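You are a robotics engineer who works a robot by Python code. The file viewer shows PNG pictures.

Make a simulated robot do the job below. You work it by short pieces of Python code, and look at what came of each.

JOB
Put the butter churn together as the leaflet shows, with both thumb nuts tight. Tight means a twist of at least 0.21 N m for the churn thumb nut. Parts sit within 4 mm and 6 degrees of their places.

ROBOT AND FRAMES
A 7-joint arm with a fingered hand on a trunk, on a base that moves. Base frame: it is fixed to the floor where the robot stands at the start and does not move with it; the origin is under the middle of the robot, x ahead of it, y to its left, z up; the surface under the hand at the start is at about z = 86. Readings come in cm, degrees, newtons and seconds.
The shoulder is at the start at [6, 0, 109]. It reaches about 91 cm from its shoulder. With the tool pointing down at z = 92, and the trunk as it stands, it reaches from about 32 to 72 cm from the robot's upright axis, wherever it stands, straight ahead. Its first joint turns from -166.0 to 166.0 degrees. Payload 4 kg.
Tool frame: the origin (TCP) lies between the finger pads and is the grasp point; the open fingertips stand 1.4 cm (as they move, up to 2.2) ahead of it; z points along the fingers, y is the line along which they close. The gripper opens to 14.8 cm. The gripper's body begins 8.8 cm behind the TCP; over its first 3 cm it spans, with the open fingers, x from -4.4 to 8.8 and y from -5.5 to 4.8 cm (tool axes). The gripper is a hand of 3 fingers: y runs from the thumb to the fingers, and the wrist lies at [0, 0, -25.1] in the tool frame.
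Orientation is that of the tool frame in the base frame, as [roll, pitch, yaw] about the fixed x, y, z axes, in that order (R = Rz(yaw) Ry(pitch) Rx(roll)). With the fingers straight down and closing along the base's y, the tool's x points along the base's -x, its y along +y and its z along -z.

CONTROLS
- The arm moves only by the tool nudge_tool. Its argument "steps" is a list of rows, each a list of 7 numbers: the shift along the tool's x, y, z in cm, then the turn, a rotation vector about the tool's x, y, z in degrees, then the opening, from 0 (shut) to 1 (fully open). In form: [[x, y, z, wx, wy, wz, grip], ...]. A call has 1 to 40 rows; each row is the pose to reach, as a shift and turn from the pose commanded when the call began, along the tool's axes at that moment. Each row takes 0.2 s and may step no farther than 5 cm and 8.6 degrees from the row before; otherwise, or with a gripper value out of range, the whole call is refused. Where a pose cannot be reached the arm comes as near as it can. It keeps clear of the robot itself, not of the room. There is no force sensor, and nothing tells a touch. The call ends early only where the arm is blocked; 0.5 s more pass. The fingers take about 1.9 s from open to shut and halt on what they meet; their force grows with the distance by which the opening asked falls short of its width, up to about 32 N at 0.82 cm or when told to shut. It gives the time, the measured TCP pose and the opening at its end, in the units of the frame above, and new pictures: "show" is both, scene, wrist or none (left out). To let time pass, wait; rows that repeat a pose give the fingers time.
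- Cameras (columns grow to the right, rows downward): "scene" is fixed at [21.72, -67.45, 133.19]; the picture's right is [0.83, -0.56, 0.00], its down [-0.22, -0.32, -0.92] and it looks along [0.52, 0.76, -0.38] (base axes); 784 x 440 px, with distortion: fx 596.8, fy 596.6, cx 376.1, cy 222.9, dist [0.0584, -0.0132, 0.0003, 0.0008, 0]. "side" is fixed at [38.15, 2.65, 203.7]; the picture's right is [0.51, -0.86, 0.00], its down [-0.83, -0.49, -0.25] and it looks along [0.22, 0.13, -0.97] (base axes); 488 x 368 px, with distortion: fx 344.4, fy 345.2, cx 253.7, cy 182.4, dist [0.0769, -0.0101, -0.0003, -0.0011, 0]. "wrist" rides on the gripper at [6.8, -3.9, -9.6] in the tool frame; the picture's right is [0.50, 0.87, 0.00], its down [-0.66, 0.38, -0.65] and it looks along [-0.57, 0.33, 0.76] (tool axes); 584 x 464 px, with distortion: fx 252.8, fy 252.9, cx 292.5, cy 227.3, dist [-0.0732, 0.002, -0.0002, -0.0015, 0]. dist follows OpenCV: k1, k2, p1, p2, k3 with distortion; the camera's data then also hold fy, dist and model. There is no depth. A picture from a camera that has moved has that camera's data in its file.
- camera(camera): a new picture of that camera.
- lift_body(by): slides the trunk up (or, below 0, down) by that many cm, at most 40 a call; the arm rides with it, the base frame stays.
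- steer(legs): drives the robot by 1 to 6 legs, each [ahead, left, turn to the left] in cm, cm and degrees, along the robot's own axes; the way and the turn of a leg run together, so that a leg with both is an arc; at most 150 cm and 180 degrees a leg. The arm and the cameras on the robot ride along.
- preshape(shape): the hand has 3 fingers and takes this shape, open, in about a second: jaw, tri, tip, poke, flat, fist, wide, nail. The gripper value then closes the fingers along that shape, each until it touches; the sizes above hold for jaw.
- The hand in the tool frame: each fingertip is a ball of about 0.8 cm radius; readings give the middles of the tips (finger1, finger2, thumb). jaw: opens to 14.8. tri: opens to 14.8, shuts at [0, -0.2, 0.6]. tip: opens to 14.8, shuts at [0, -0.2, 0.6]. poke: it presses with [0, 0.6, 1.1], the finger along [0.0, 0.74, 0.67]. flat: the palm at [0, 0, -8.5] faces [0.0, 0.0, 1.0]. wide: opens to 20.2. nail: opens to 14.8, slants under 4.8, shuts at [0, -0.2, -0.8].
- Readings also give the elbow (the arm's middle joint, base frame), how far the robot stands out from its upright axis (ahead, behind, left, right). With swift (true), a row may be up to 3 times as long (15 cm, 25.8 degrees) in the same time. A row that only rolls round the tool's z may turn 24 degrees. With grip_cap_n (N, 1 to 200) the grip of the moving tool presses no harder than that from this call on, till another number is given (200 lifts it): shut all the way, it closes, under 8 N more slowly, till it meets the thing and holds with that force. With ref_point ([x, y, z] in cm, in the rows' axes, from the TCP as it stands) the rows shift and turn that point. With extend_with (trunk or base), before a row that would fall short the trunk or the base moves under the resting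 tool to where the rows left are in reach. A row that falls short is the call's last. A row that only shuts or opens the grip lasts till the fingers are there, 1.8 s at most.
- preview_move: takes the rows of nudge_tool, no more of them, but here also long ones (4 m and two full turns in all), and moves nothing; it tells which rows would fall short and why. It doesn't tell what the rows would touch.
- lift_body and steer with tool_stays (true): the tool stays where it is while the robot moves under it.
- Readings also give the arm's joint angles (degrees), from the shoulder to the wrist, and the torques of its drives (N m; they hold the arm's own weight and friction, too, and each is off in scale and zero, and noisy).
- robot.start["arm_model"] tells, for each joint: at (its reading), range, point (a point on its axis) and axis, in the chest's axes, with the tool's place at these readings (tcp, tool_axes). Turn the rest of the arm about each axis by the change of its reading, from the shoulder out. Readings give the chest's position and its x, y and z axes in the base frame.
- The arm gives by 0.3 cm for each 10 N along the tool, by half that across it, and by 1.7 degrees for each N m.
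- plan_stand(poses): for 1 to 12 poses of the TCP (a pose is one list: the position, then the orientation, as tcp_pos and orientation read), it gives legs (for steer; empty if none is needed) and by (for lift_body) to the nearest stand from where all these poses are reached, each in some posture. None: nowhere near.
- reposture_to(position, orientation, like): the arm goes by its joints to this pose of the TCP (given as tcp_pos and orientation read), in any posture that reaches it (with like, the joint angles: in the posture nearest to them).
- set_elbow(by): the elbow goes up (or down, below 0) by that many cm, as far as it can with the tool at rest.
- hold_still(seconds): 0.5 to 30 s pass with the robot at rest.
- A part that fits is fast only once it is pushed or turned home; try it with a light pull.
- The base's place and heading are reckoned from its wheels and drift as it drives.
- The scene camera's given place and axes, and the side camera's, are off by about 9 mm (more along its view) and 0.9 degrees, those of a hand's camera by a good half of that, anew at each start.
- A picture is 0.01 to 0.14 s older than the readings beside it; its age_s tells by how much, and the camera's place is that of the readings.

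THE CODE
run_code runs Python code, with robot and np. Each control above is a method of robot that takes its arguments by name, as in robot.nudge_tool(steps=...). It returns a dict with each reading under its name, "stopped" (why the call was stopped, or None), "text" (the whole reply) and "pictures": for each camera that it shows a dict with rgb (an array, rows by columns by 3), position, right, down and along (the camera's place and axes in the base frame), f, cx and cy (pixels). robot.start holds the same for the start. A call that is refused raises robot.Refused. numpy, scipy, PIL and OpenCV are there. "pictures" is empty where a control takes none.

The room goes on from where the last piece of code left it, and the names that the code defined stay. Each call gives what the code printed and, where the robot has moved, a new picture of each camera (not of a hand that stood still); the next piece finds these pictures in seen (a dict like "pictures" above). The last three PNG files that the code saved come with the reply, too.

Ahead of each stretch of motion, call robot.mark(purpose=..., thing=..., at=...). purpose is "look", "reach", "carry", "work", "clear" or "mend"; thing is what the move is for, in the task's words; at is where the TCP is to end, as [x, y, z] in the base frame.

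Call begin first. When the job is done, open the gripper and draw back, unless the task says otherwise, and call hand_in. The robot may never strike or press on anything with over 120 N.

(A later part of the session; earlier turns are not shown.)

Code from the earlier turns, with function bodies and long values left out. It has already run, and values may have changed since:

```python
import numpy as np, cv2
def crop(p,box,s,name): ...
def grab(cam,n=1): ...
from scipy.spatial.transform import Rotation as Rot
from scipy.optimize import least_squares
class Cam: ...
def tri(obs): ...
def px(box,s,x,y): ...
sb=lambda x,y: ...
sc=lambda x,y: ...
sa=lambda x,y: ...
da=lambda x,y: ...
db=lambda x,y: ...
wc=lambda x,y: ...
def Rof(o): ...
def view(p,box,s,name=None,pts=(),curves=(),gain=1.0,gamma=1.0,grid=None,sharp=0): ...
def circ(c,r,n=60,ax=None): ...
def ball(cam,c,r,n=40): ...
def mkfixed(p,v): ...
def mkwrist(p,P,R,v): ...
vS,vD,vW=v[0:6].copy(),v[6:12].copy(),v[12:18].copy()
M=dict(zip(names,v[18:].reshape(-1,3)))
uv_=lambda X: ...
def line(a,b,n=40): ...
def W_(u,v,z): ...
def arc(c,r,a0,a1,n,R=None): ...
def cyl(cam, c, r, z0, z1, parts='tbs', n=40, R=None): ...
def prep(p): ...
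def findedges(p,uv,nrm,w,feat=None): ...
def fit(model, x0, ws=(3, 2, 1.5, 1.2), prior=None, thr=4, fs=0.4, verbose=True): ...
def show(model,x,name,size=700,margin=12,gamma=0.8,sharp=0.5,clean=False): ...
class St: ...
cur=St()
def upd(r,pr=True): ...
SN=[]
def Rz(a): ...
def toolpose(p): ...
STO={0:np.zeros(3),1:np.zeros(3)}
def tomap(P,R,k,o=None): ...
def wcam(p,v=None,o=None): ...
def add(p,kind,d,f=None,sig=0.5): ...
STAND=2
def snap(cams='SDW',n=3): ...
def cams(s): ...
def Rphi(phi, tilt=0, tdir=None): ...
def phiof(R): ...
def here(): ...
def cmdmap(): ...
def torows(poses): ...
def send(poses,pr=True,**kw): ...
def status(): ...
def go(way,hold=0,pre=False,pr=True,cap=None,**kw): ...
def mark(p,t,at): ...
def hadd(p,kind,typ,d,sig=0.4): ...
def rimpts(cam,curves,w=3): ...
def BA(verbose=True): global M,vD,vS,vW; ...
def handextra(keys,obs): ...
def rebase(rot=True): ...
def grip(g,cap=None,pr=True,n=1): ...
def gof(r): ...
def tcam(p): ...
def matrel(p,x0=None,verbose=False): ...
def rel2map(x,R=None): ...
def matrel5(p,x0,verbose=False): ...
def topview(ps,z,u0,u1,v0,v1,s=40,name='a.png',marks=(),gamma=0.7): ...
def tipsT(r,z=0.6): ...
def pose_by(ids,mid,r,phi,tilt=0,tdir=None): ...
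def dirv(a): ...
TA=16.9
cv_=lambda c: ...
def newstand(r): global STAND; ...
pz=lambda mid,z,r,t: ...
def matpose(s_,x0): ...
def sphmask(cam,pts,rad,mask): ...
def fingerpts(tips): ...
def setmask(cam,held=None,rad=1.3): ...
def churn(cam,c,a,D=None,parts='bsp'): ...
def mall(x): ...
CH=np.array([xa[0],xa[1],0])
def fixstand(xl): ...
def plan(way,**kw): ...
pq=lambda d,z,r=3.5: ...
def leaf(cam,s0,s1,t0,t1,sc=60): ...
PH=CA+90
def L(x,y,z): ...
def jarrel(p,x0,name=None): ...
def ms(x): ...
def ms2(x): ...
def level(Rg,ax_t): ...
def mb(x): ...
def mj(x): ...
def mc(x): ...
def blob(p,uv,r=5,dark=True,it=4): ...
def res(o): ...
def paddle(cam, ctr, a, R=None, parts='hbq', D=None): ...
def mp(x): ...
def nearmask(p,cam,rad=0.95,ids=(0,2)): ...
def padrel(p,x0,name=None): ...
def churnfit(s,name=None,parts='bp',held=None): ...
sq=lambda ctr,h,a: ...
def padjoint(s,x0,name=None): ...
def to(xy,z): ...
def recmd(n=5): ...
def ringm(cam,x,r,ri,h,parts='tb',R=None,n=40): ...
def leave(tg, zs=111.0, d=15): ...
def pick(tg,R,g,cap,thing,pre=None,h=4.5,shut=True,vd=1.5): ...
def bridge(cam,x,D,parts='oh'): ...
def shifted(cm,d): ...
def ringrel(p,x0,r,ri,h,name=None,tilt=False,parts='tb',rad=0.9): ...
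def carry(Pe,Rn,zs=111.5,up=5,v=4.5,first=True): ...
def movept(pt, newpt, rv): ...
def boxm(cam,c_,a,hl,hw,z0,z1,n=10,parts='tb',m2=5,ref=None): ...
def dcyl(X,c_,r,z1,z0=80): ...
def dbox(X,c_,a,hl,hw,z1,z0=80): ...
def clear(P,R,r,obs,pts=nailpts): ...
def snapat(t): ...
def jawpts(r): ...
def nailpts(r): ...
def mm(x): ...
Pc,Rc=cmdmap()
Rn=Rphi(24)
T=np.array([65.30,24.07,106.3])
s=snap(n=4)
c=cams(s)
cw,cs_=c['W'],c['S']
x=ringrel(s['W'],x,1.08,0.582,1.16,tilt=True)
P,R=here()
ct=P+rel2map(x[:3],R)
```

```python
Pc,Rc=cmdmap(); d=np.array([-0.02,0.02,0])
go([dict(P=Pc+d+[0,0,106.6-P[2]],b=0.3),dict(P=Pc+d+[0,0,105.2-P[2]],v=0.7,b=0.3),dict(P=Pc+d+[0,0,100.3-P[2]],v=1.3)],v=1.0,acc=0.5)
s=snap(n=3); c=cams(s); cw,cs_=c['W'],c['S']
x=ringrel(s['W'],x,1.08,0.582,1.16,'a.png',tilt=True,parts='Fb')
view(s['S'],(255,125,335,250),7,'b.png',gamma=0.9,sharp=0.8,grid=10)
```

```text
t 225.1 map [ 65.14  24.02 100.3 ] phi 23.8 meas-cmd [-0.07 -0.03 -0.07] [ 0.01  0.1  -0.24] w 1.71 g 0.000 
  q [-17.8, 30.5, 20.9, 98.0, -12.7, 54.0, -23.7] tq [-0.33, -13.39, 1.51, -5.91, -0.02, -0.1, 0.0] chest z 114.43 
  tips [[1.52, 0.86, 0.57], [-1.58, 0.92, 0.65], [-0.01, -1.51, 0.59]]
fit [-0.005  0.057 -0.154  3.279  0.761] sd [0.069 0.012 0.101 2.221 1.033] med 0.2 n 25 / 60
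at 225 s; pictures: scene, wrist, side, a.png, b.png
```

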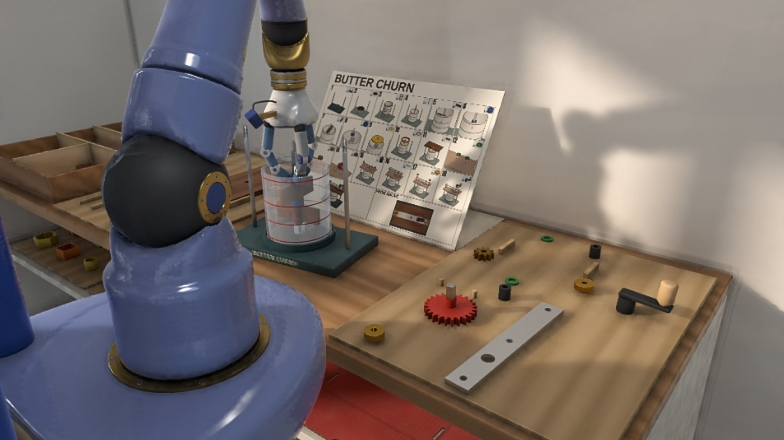

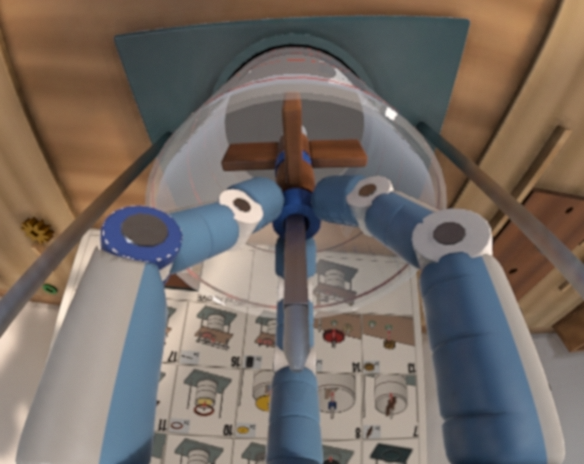

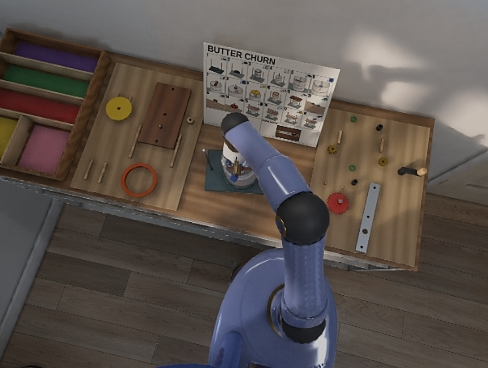

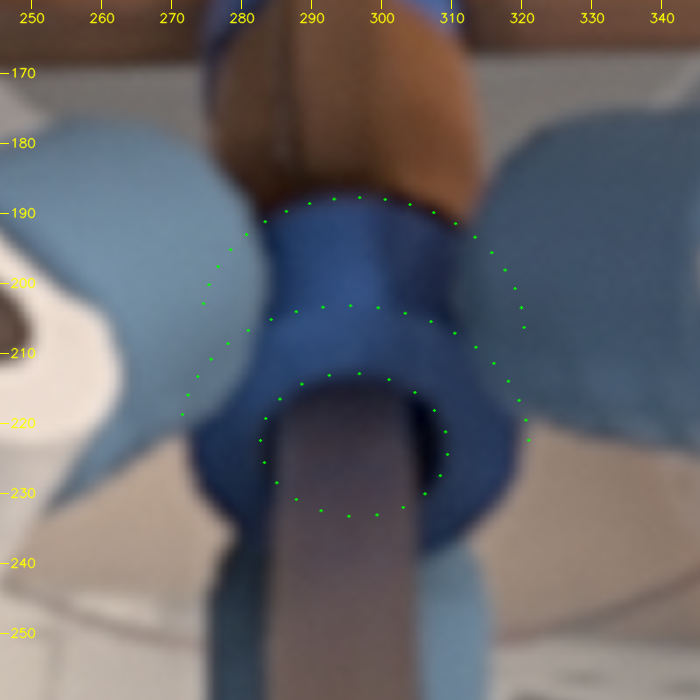

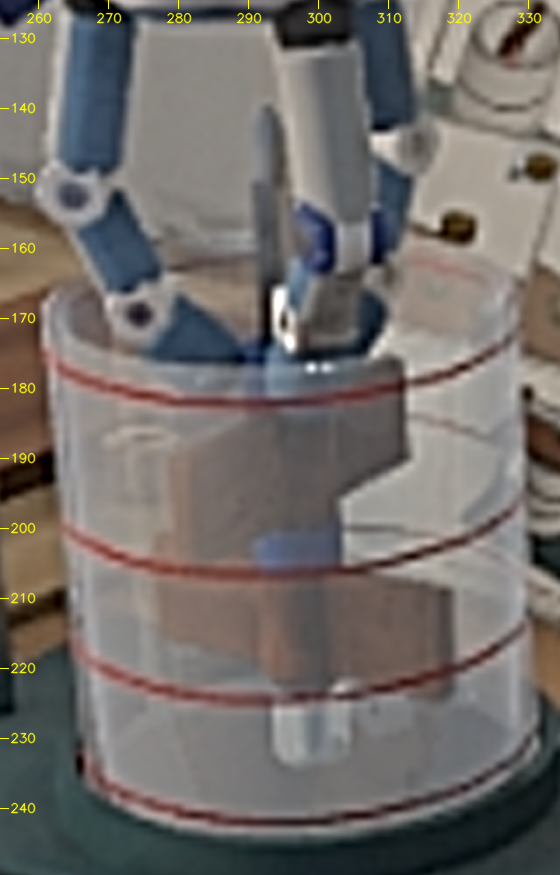

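```python
Pc,Rc=cmdmap(); mark('clear','blue spacer',L(0,0,111.5))
send([(Pc,Rc,gof(2.25))]*2,pr=False)
go([dict(P=Pc+[0,0,5]),dict(P=Pc+[0,0,11.2],g=gof(4.0))],v=3,acc=0.9)
s=snap(n=4); c=cams(s); cw,cs_=c['W'],c['S']
view(s['W'],(222,50,362,220),5,'a.png',gamma=0.8,sharp=0.6,grid=20)
view(s['S'],(255,125,335,250),7,'b.png',gamma=0.9,sharp=0.8,grid=10)
print(uv_(tomap(np.array([*cur.r['robot x, y, heading'][:2],0]),np.eye(3),STAND)[0]))
```

```text
t 228.4 map [ 65.07  23.91 111.52] phi 23.8 meas-cmd [-0.14 -0.14 -0.05] [ 0.01  0.1  -0.24] w 6.2 g 0.432 
  q [-16.5, 23.0, 22.8, 88.2, -9.0, 70.7, -26.6] tq [-0.67, -12.25, 1.31, -6.84, -0.03, 0.06, 0.02] chest z 114.43 
  tips [[3.46, 1.92, 0.62], [-3.46, 2.05, 0.57], [0.02, -3.91, 0.6]]
(23.6, -21.6)
at 228 s; pictures: scene, wrist, side, a.png, b.png
```

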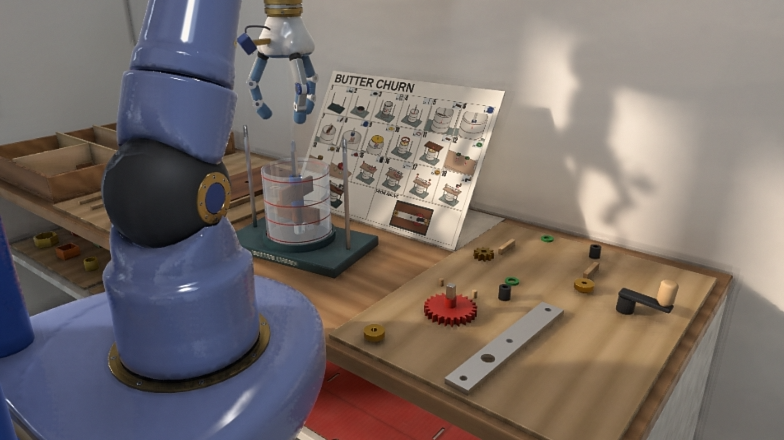

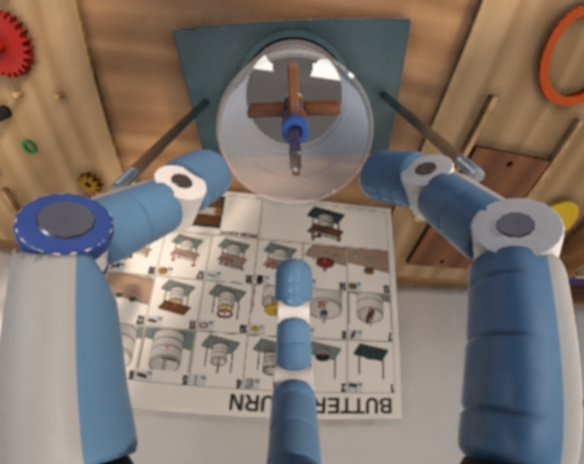

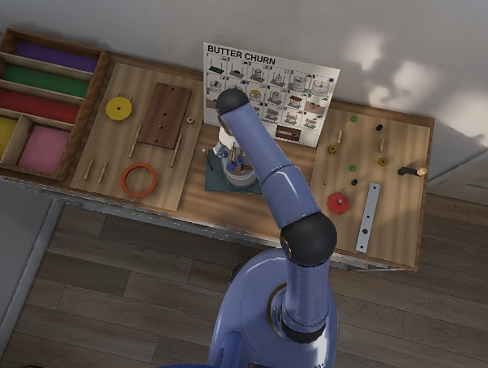

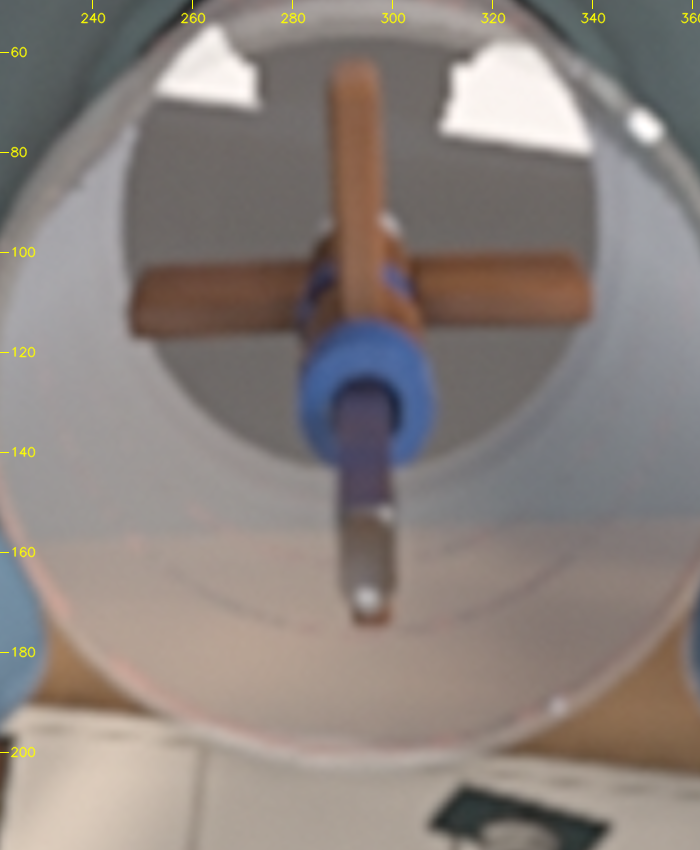

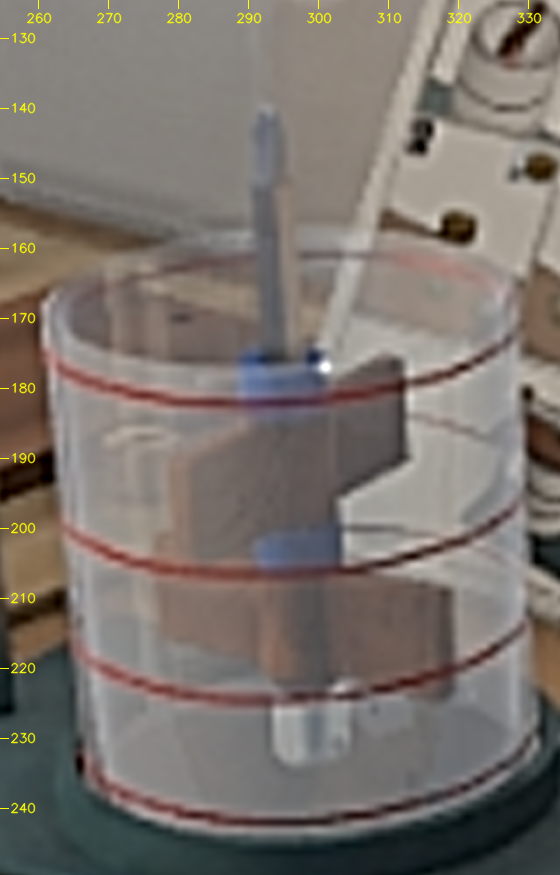

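```python
sL=snap('SD',n=8)
mark('reach','yellow disc',M['yel'])
r=robot.steer(legs=[[0,46.5,0]]); upd(r); newstand(r)
s=snap(n=5); rebase(); c=cams(s); print(here()[0], uv_(here()[0])); cw=c['W']
```

```text
t 232.0 tcp [53.04, 68.84, 111.57] [180.0, -0.2, 173.9] w 6.23 stop None 
  q [-16.5, 23.1, 22.8, 88.2, -9.1, 70.7, -26.6] tq [-0.28, -13.0, 1.69, -6.27, 0.12, -0.11, -0.07] base [16.75, 31.07, 16.6] chest [16.89, 30.73, 114.33]
[ 52.178  68.781 111.708] (69.9, 50.6)
at 232 s; pictures: scene, wrist, side
```

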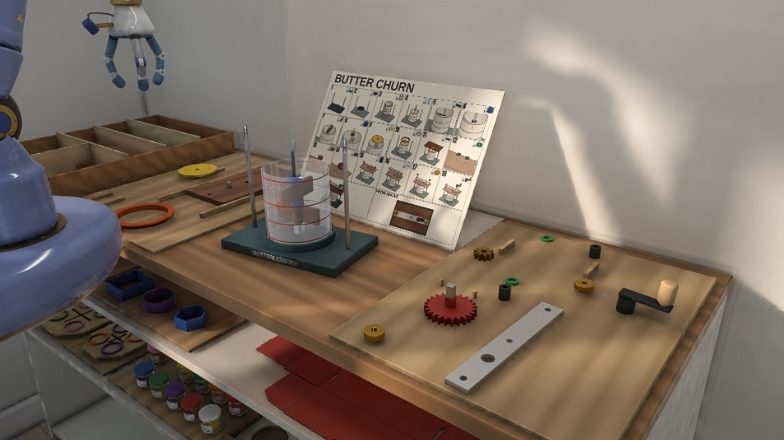

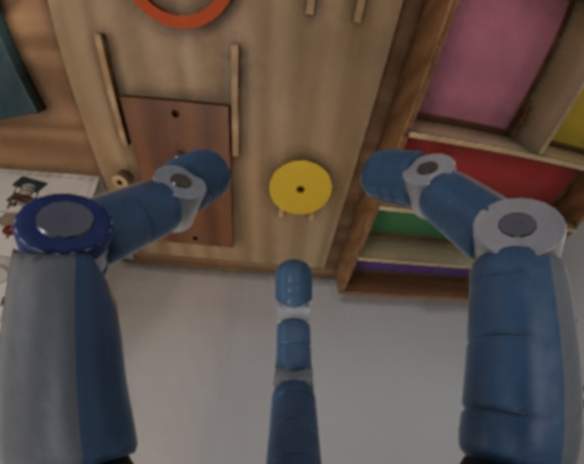

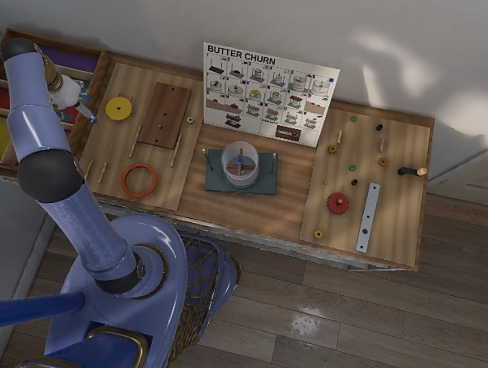

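```python
M['holder']=np.array([72.51,49.8,88.85])
obs={'lid_h0':blob(s['W'],(175,114),6),'lid_h3':blob(s['W'],(195,238.5),4),'yel':blob(s['W'],(300,189),5),'holder':blob(s['W'],(120,180),3)}
for k,uv in obs.items(): print(k,np.round(uv,1),np.round(cw.onz(uv,M[k][2])-M[k],2))
ks=list(obs)
def res(o): 
    cm=wcam(s['W'],o=o); return np.concatenate([cm.proj(M[k])-obs[k] for k in ks]+[[(o[2]-STO[STAND-1][2])/0.3]])
o=least_squares(res,STO[STAND]); print(STO[STAND],o.x,np.round(o.fun,1)); STO[STAND]=o.x
c=cams(s); cw=c['W']; cL=cams(sL)
Ws=[wcam(snapat(t)['W']) for t in (135.4,138.4,140.3)]
for cm in Ws+[cw]: cm.p.pop('mask',None)
def mm(x):
    o=[]
    for cm in [cL['S'],cL['D']]: o+=ringm(cm,x,x[3],x[4],x[5],'Tb',n=60)
    for i,cm in enumerate([cw]+Ws): o+=ringm(shifted(cm,[*x[6+2*i:8+2*i],0]),x,x[3],x[4],x[5],'tb',n=60)
    return o
xy=fit(mm,[*M['yel'],4.55,0.55,0.6]+[0]*8,ws=(3,2,1.5,1.2)); show(mm,xy,'a.png',600,margin=15)
```

```text
lid_h0 [174.6 113.4] [0.05 0.28 0.  ]
lid_h3 [194.8 237.8] [0.06 0.23 0.  ]
yel [300. 189.] [0.1  0.36 0.  ]
holder [119.  182.2] [-0.12  0.45  0.  ]
[-0.955 -0.04  -0.245] [-0.956 -0.417 -0.185] [ 0.4  0.   0.5  0.  -0.  -0.4 -0.9  0.5  0.2]
fit [63.281 74.842 87.927  4.616  0.515  0.013 -0.154  0.175 -0.059  0.179  0.024  0.014 -0.112  0.126] sd [0.028 0.048 0.059 0.011 0.007 0.016 0.034 0.037 0.032 0.033 0.033 0.039 0.032 0.03 ] med 0.15 n 580 / 660
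at 232 s; pictures: a.png
```

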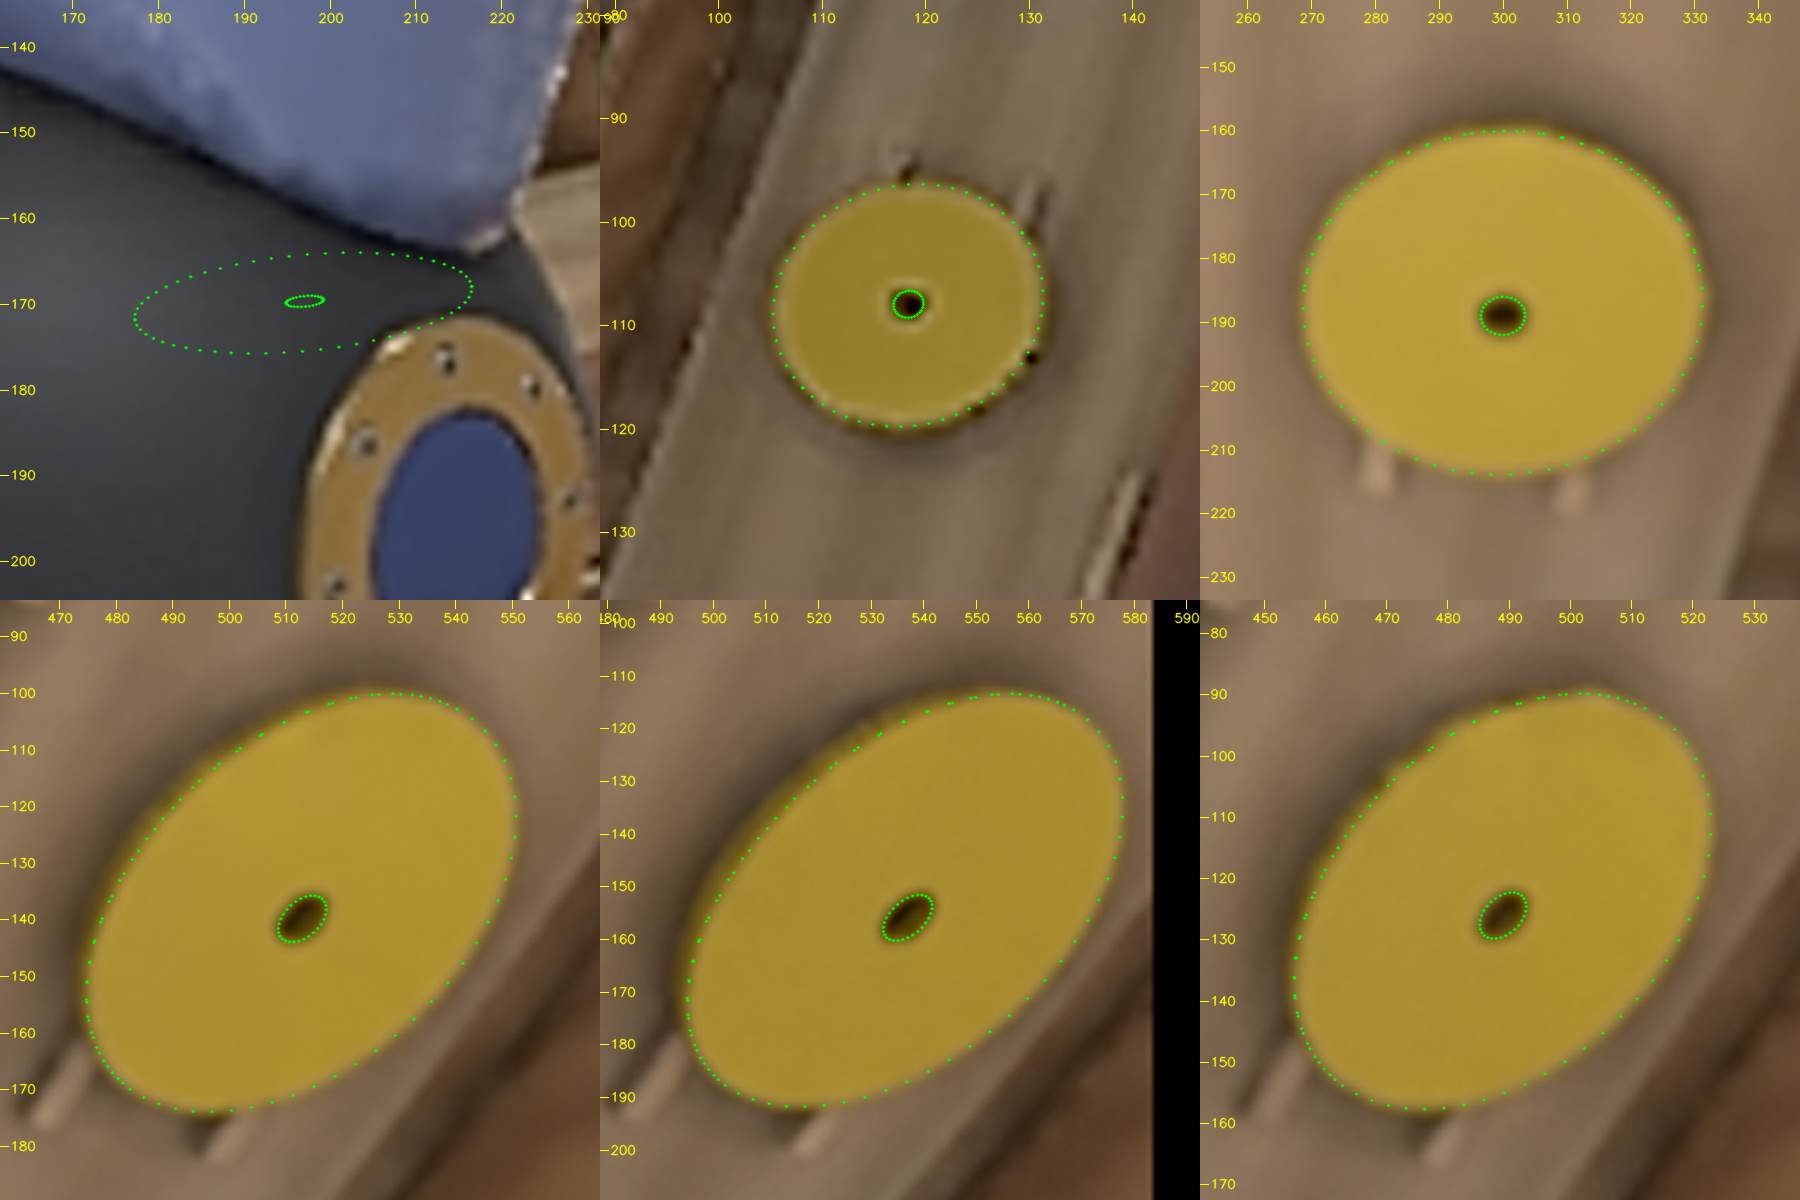

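```python
s['S']=snap('S',n=8)['S']; cs_=cams(s)['S']
yf=lambda pr:(pr[...,0]+pr[...,1])/2-pr[...,2]
def mm(x):
    o=[]
    for cm in [cs_,cL['D']]: o+=ringm(cm,x,x[3],0,x[5],'Tb',n=60)
    for i,cm in enumerate([cw]+Ws): o+=ringm(shifted(cm,[*x[6+2*i:8+2*i],0]),x,x[3],0,x[5],'Tb',n=60)
    o=[(a,b,yf) for a,b in o]
    for i,cm in enumerate([cw]+Ws): o+=[(shifted(cm,[*x[6+2*i:8+2*i],0]),arc(x[:3],x[4],0,6,16))]
    return o
xy=fit(mm,[*M['yel'],4.55,0.52,0.5]+[0]*8,ws=(3,2,1.5,1.2),thr=2); show(lambda x:mm(x)[:2]+mm(x)[6:8],xy,'a.png',800,margin=12,clean=True)
```

```text
fit [63.277 74.739 88.144  4.554  0.508  0.246 -0.044  0.118 -0.081  0.279 -0.007  0.163 -0.135  0.19 ] sd [0.028 0.049 0.03  0.009 0.01  0.023 0.03  0.045 0.031 0.036 0.032 0.035 0.031 0.038] med 0.17 n 423 / 424
at 232 s; pictures: none, as the robot has not moved
```

```python
mz=lambda x:[it[:2] for it in mm(x)[:2]+mm(x)[8:10]]
show(mz,xy,'a.png',800,margin=14,clean=True)
topview([cw,Ws[0],cL['D']],87.7,72,94,44,66,s=30,name='b.png',marks=[circ(xy[:3],4.55,40)])
```

```text
at 232 s; pictures: b.png
```

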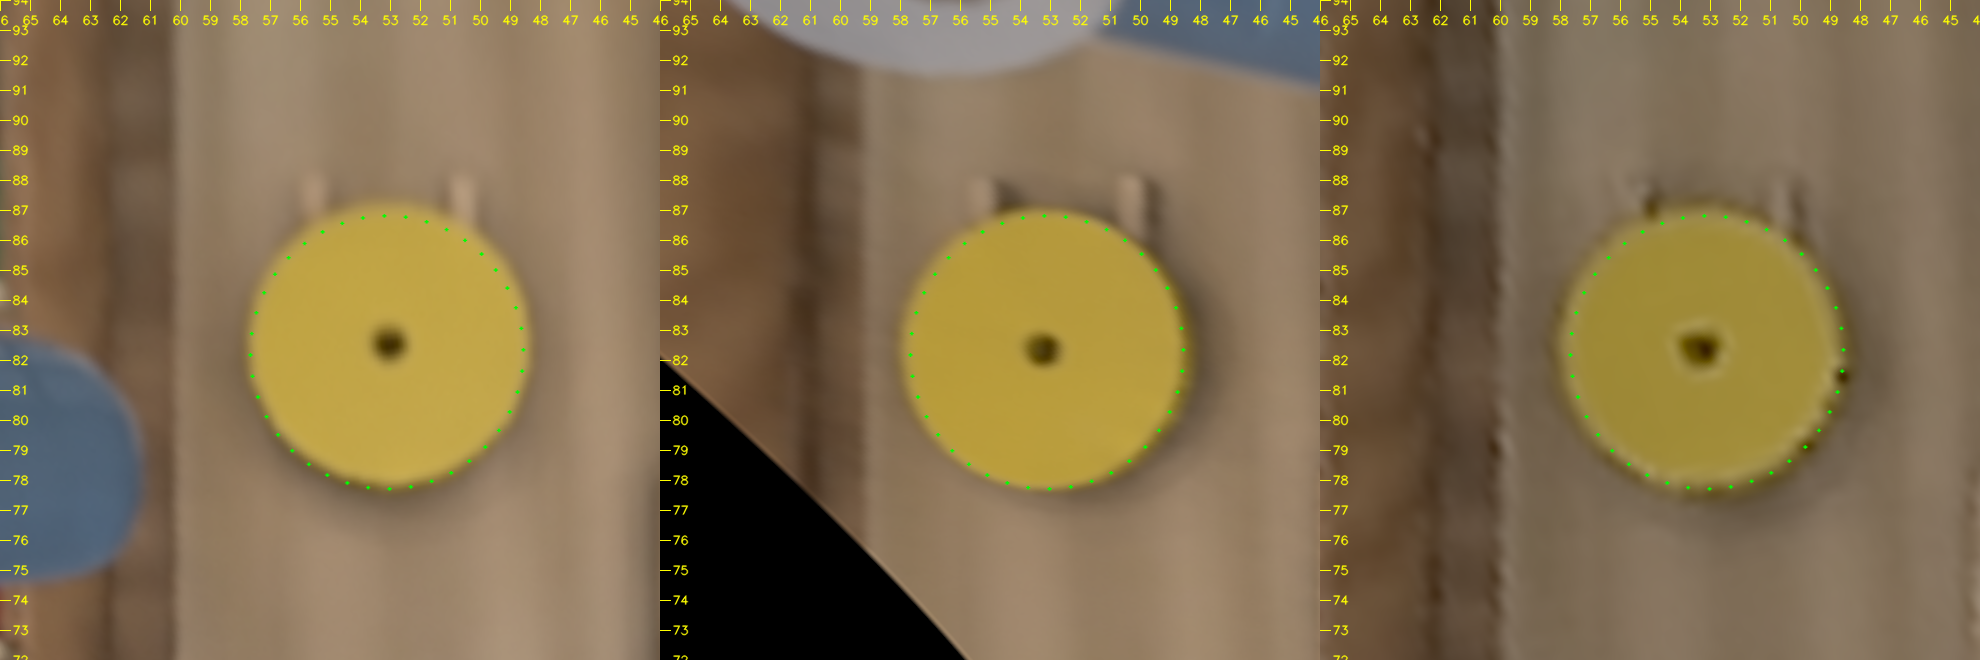

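```python
tg=np.array([xy[0]-xy[6],xy[1]-xy[7],88.5]); Rg=Rphi(TA)
go([dict(P=tg+[-1.0,-0.5,8],R=Rg,g=gof(6.2),b=3),dict(P=tg+[0,0,3.5],v=2.5)],v=4.5,acc=1.1)
s=snap(n=5); c=cams(s); print(here()[0]); cw,cs_=c['W'],c['S']
def discrel(p,x0,name=None,tilt=True,r=4.55,ri=0.52,h=0.3):
    cam=tcam(p); nearmask(p,cam,1.05,ids=(0,2))
    def mm(x):
        R=Rot.from_rotvec(np.radians([x[3],x[4],0])).as_matrix() if tilt else np.eye(3)
        return [(a,b,yf) for a,b in ringm(cam,x,r,0,h,'Tb',R,120)]+[(cam,arc(x[:3],ri,0,6.05,24,R))]
    x=fit(mm,list(x0[:3])+(list(x0[3:5]) if tilt else []),ws=(5,3,2,1.5),thr=3)
    if name: show(mm,x,name,900,margin=25)
    return x
xd=discrel(s['W'],[0,0,88.15-here()[0][2],0,0],'a.png')
```

```text
t 234.2 map [63.53 74.6  91.81] phi 16.9 meas-cmd [ 0.21 -0.02 -0.19] [-0.26 -0.25  0.01] w 10.71 g 0.730 
  q [-21.1, 56.8, 15.8, 64.7, -15.6, 60.4, -22.9] tq [-0.31, -19.4, 1.58, -6.05, -0.05, -0.07, 0.01] chest z 114.4 
  tips [[5.32, 3.06, 0.55], [-5.4, 3.08, 0.6], [0.02, -6.25, 0.59]]
[63.507 74.685 91.897]
fit [-0.033 -0.148 -3.822  0.448  0.452] sd [0.005 0.006 0.015 0.231 0.211] med 0.23 n 139 / 144
at 234 s; pictures: scene, wrist, side, a.png
```

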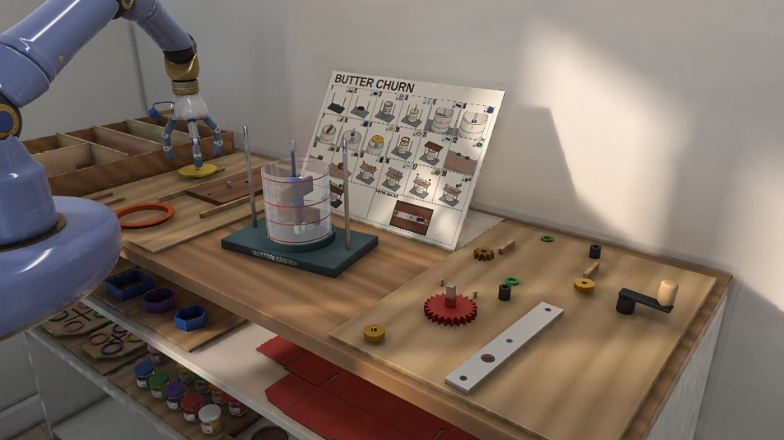

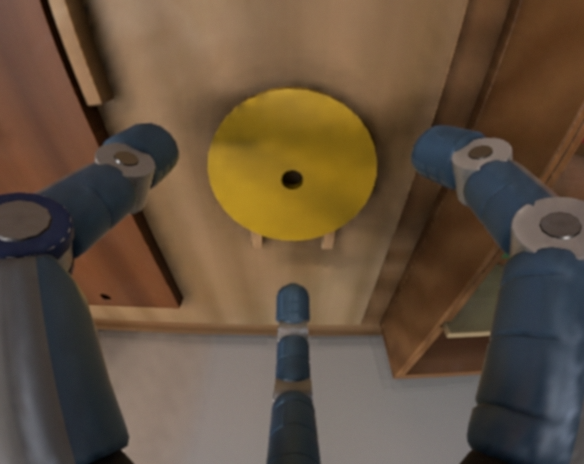

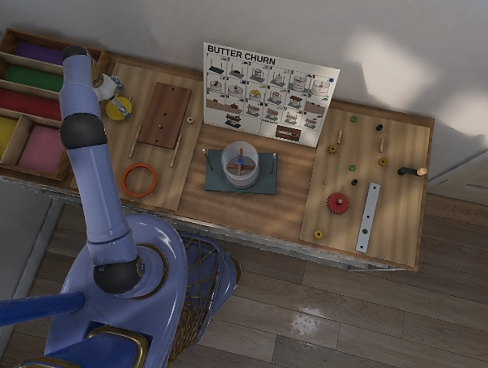

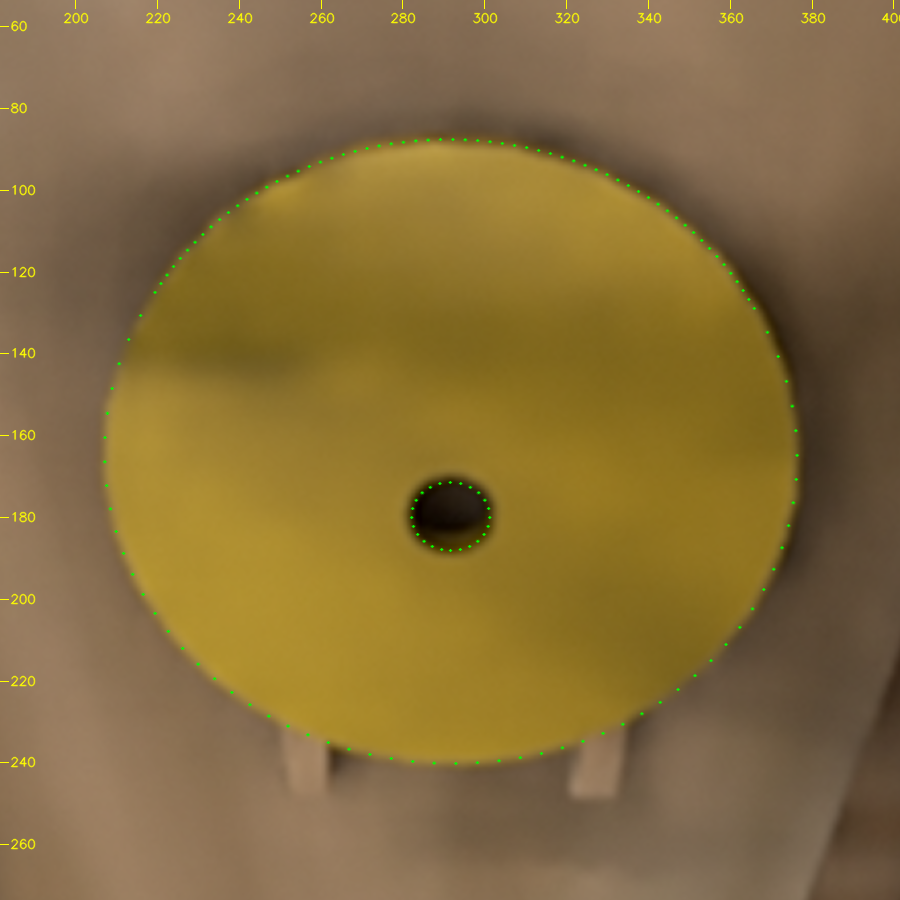

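```python
nearmask(s['W'],tcam(s['W']),1.05); setmask(cs_,rad=1.0)
S6=SN[-2]['S']; cs6=mkfixed(S6,vS); S6.pop('mask',None)
def mm(x):
    cm=shifted(cw,[x[6],x[7],0]); a=np.radians(TA)
    o=[(p_,q_,yf) for p_,q_ in ringm(cm,x,x[3],0,x[5],'Tb',n=120)+ringm(cs6,x,x[3],0,x[5],'Tb',n=60)+ringm(Ws[1],[x[0]+x[8],x[1]+x[9],x[2]],x[3],0,x[5],'Tb',n=60)]
    o+=[(cm,arc(x[:3],x[4],a+1.2,a+2*np.pi-1.2,20)),(cm,arc(x[:3]-[0,0,x[5]],x[4],a-0.6,a+0.6,8))]
    return o
xy2=fit(mm,[*xy[:2],88.2,4.53,0.58,0.45,0,0.1,0,-0.1],ws=(3,2,1.5,1.2),thr=2)
view(s['W'],(272,160,312,200),20,'a.png',gamma=0.6,sharp=0.8,grid=5,curves=[it[0].proj(it[1]) for it in mm(xy2)[-2:]]+[(shifted(cw,[*xy2[6:8],0]).proj(circ(xy2[:3],xy2[4],30)),1)])
q=cs6.proj(xy2[:3]); view(S6,(q[0]-28,q[1]-14,q[0]+28,q[1]+16),20,'b.png',gamma=0.8,sharp=0.8,grid=5,curves=[it[0].proj(it[1]) for it in mm(xy2)[2:4]])
```

```text
fit [63.419 75.116 88.032  4.561  0.577  0.268 -0.131  0.593 -0.147 -0.397] sd [0.064 0.176 0.059 0.022 0.007 0.029 0.045 0.168 0.068 0.118] med 0.18 n 260 / 268
at 234 s; pictures: a.png, b.png
```

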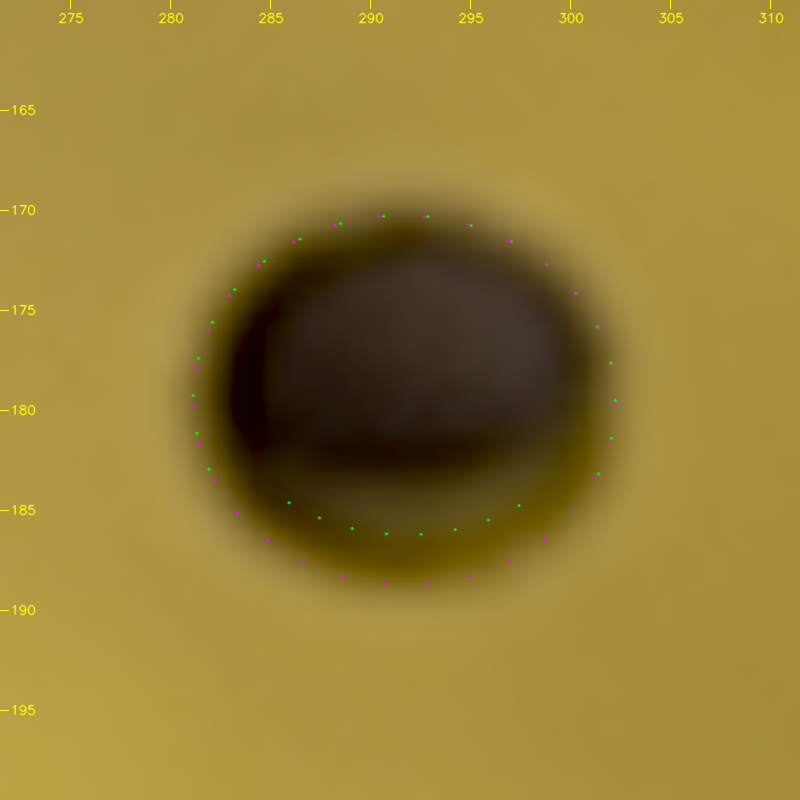

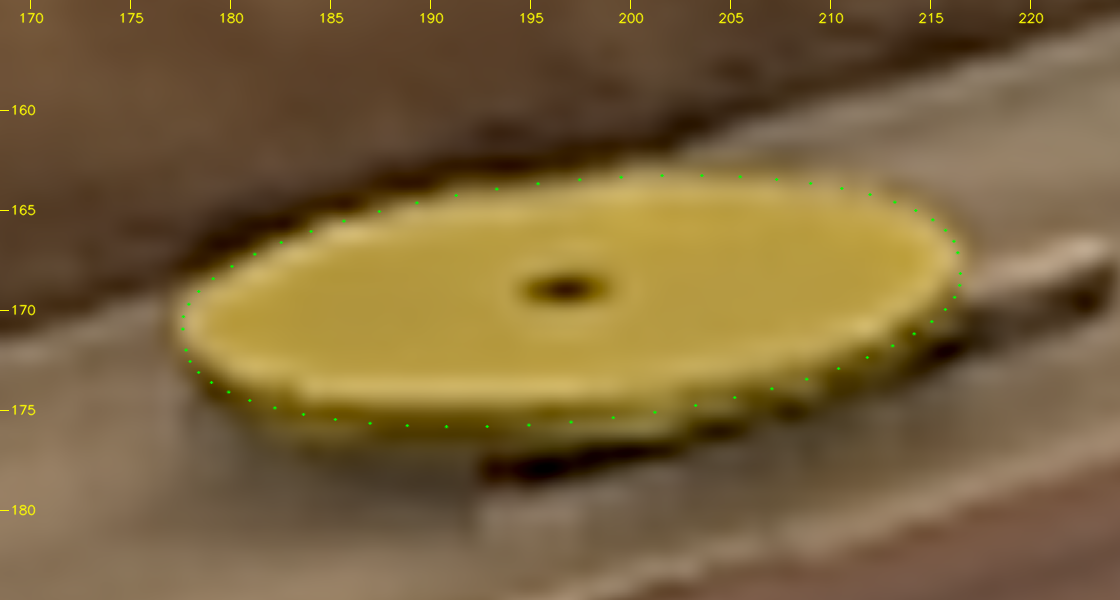

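```python
def discrel(p,x0,name=None,tilt=True,r=4.52,ri=0.577,h=0.58,free=False,hole=True):
    cam=tcam(p); nearmask(p,cam,1.05,ids=(0,2))
    def mm(x):
        R=Rot.from_rotvec(np.radians([x[3],x[4],0])).as_matrix()
        return [(a,b,yf) for a,b in ringm(cam,x,x[5] if free else r,0,h,'Tb',R,120)]+([(cam,arc(x[:3],ri,1.0,5.28,20,R))] if hole else [])
    x=fit(mm,list(x0[:5])+([r] if free else []),ws=(5,3,2,1.5),thr=3,prior=[2,2,0.05 if free else 1,10,10]+([1] if free else []))
    if name: show(lambda x:[it[:2] for it in mm(x)],x,name,900,margin=25)
    return x
xd=discrel(s['W'],[0,-0.15,-3.70,0,0],free=True); xd=discrel(s['W'],xd)
Pc,Rc=cmdmap(); d=rel2map([xd[0],xd[1],0])
go([dict(P=Pc+d+[0,0,-1.5],b=0.5,g=gof(6.05)),dict(P=Pc+d+[0,0,-3.45],g=gof(5.9))],v=1.3,acc=0.6,pr=False)
grip(0,cap=6)
s=snap(n=4); c=cams(s); print(here()[0]); cw,cs_=c['W'],c['S']
xd=discrel(s['W'],[0,0,-0.25,0,0],'a.png')
```

```text
fit [-0.049 -0.148 -3.718  0.408  1.333  4.515] sd [0.041 0.006 0.072 0.235 0.252 0.027] med 0.26 n 140 / 140
fit [-0.039 -0.15  -3.74   0.497  1.208] sd [0.005 0.006 0.016 0.236 0.237] med 0.24 n 140 / 140
t 236.6 map [63.55 74.55 88.6 ] phi 16.9 meas-cmd [0.22 0.08 0.05] [-0.16 -0.27  0.01] w 8.73 g 0.000 
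  q [-21.2, 59.6, 15.2, 65.6, -16.1, 56.7, -22.6] tq [-0.26, -19.14, 1.69, -6.02, 0.0, -0.04, -0.03] chest z 114.4 
  tips [[4.39, 2.51, 0.63], [-4.52, 2.59, 0.58], [0.02, -5.34, 0.64]]
[63.436 74.548 88.51 ]
fit [ 0.012 -0.1   -0.396  0.599  0.564] sd [0.005 0.005 0.011 0.154 0.178] med 0.21 n 117 / 140
at 237 s; pictures: scene, wrist, side, a.png
```

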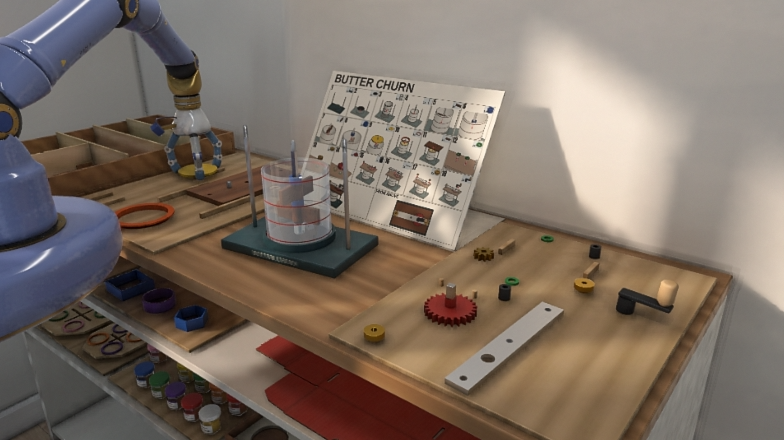

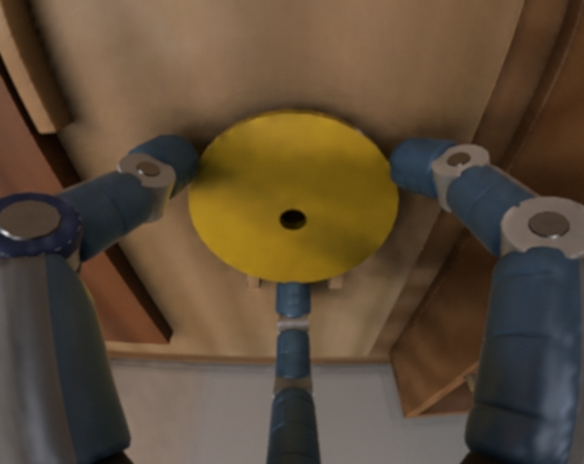

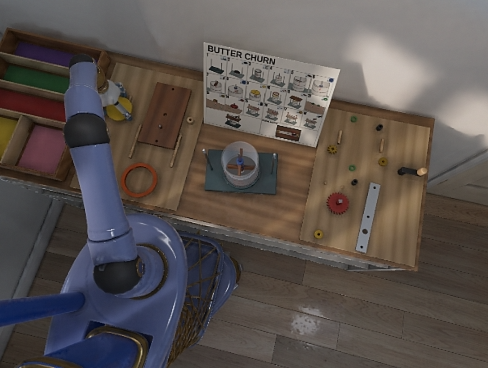

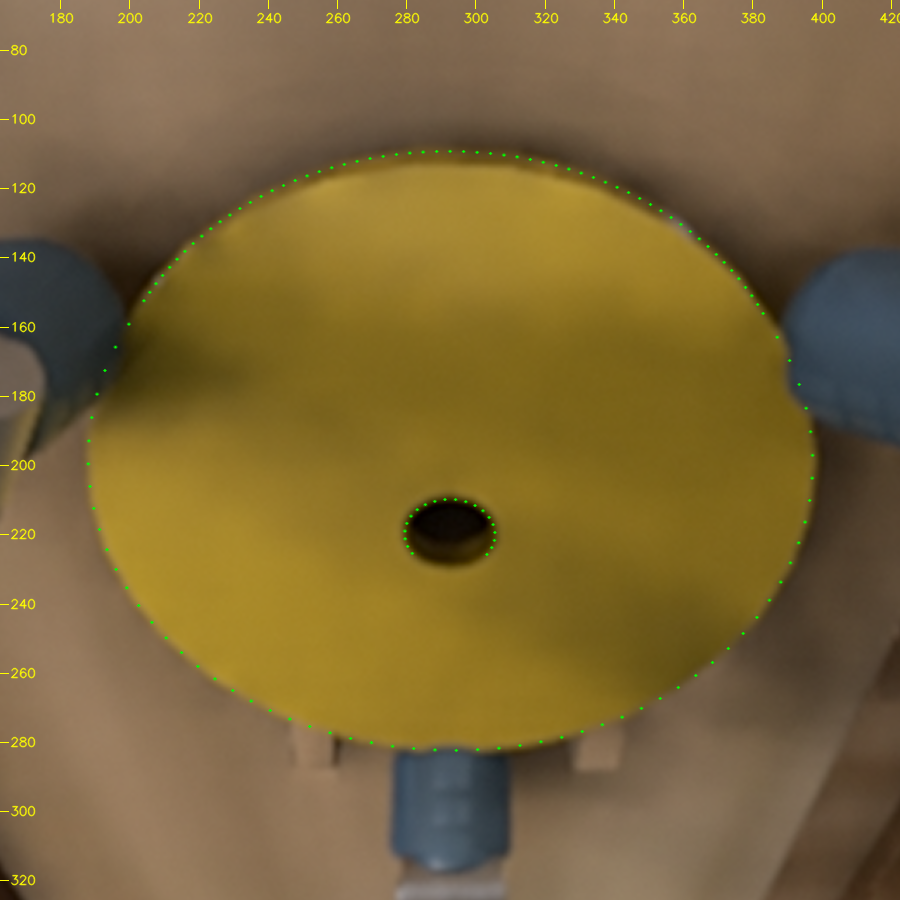

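```python
Pc,Rc=cmdmap(); mark('carry','yellow disc',L(0,0,103))
send([(Pc+[0,0,z],Rc,0) for z in (0.15,0.5,1.1,1.9,2.7,3.5)])
s=snap('W',n=3); xd=discrel(s['W'],xd,'a.png')
```

```text
t 238.3 map [63.36 74.45 91.93] phi 16.9 meas-cmd [ 0.03 -0.02 -0.12] [-0.16 -0.27  0.01] w 8.61 g 0.000 
  q [-21.0, 56.2, 15.8, 65.7, -15.4, 59.9, -22.9] tq [-0.29, -19.09, 1.58, -6.35, -0.03, -0.02, -0.02] chest z 114.4 
  tips [[4.3, 2.56, 0.58], [-4.39, 2.58, 0.61], [0.0, -5.19, 0.61]]
fit [ 0.02  -0.098 -0.418  0.749  0.19 ] sd [0.005 0.005 0.013 0.15  0.19 ] med 0.22 n 128 / 140
at 238 s; pictures: scene, wrist, side, a.png
```

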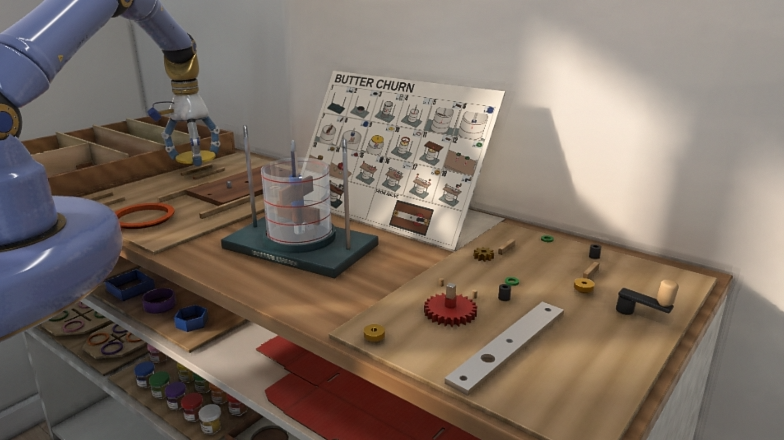

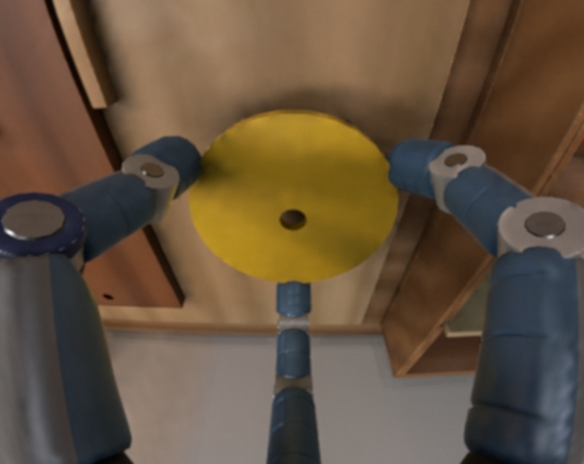

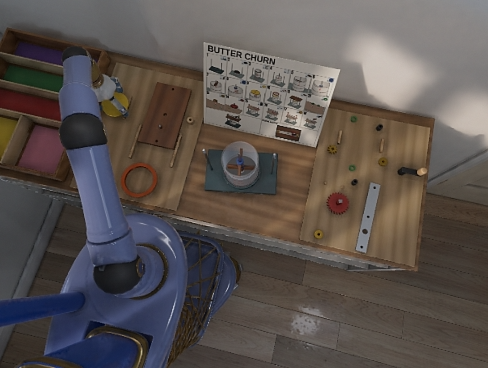

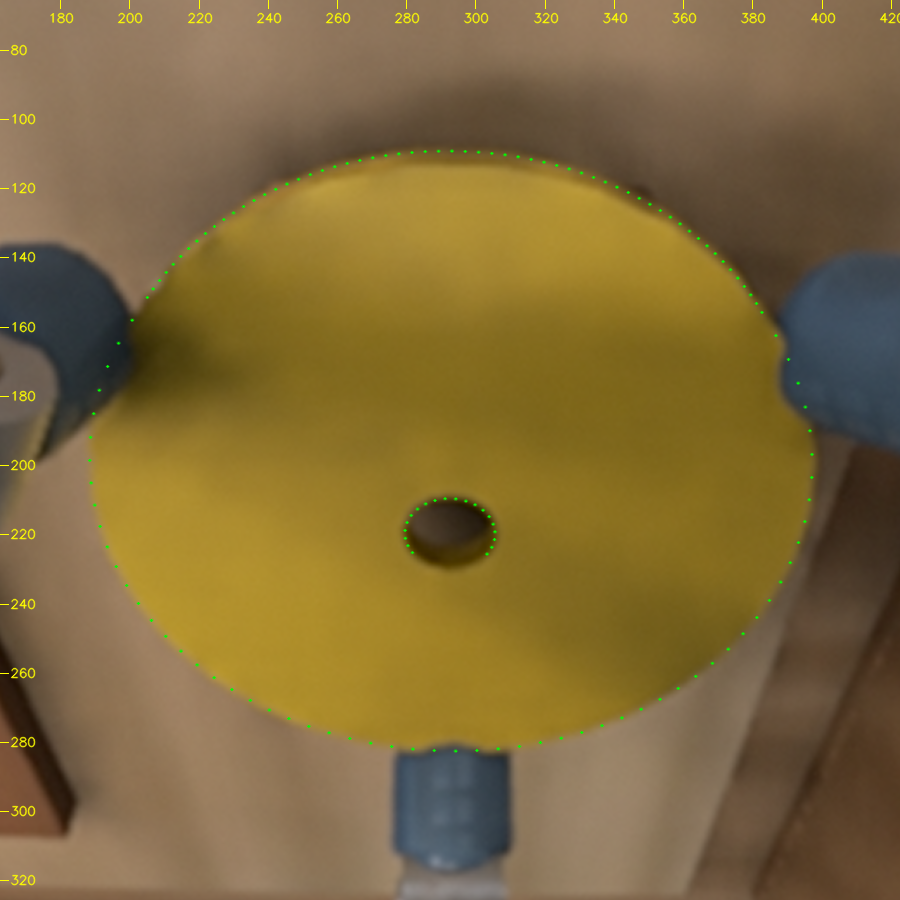

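```python
o_=snapat(228.4); xl=churnfit(o_); cw_=wcam(o_['W'])
T=cw_.onz(blob(o_['W'],(294.8,169),3,False),106.3)-np.r_[xl[:2]-CH[:2],0]; Ts=cw_.onz((294.8,150.6),104.38)+0.36*dirv(PH)-np.r_[xl[:2]-CH[:2],0]; print(T,Ts)
Rn=Rphi(PH)
carry(T+[0,0,1.5+0.58]-rel2map(xd[:3],Rn),Rn,zs=112,up=3,v=4)
s=snap(n=5); c=cams(s); print(here()[0]); cw,cs_=c['W'],c['S']
xd=discrel(s['W'],xd); P,R=here(); ct=P+rel2map(xd[:3],R)
xl=churnfit(s,'a.png',held=[circ(ct,4.7,30)]); print(ct)
view(s['S'],(255,105,335,165),12,'b.png',gamma=0.8,sharp=0.8,grid=5,pts=[cs_.proj(T)])
```

```text
fit [ 65.258  24.142 -63.349] sd [0.008 0.009 0.049] med 0.17 n 133 / 192
[ 65.208  24.113 106.3  ] [ 65.227  24.149 104.38 ]
t 242.6 map [ 65.18  24.22 108.86] phi 26.5 meas-cmd [0.04 0.03 0.06] [-0.11 -0.09 -0.16] w 8.58 g 0.000 
  q [34.4, 17.8, 9.6, 99.4, -3.4, 63.0, -93.7] tq [-0.44, -12.14, 0.52, -6.42, -0.01, -0.08, 0.0] chest z 114.4 
  tips [[4.3, 2.56, 0.58], [-4.4, 2.5, 0.62], [0.0, -5.19, 0.61]]
[ 65.193  24.311 108.743]
fit [ 0.027 -0.11  -0.403  0.724 -0.277] sd [0.005 0.005 0.012 0.147 0.179] med 0.25 n 126 / 140
fit [ 65.473  23.919 -63.42 ] sd [0.011 0.015 0.068] med 0.31 n 94 / 192
[ 65.266  24.224 108.34 ]
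at 243 s; pictures: scene, wrist, side, a.png, b.png
```

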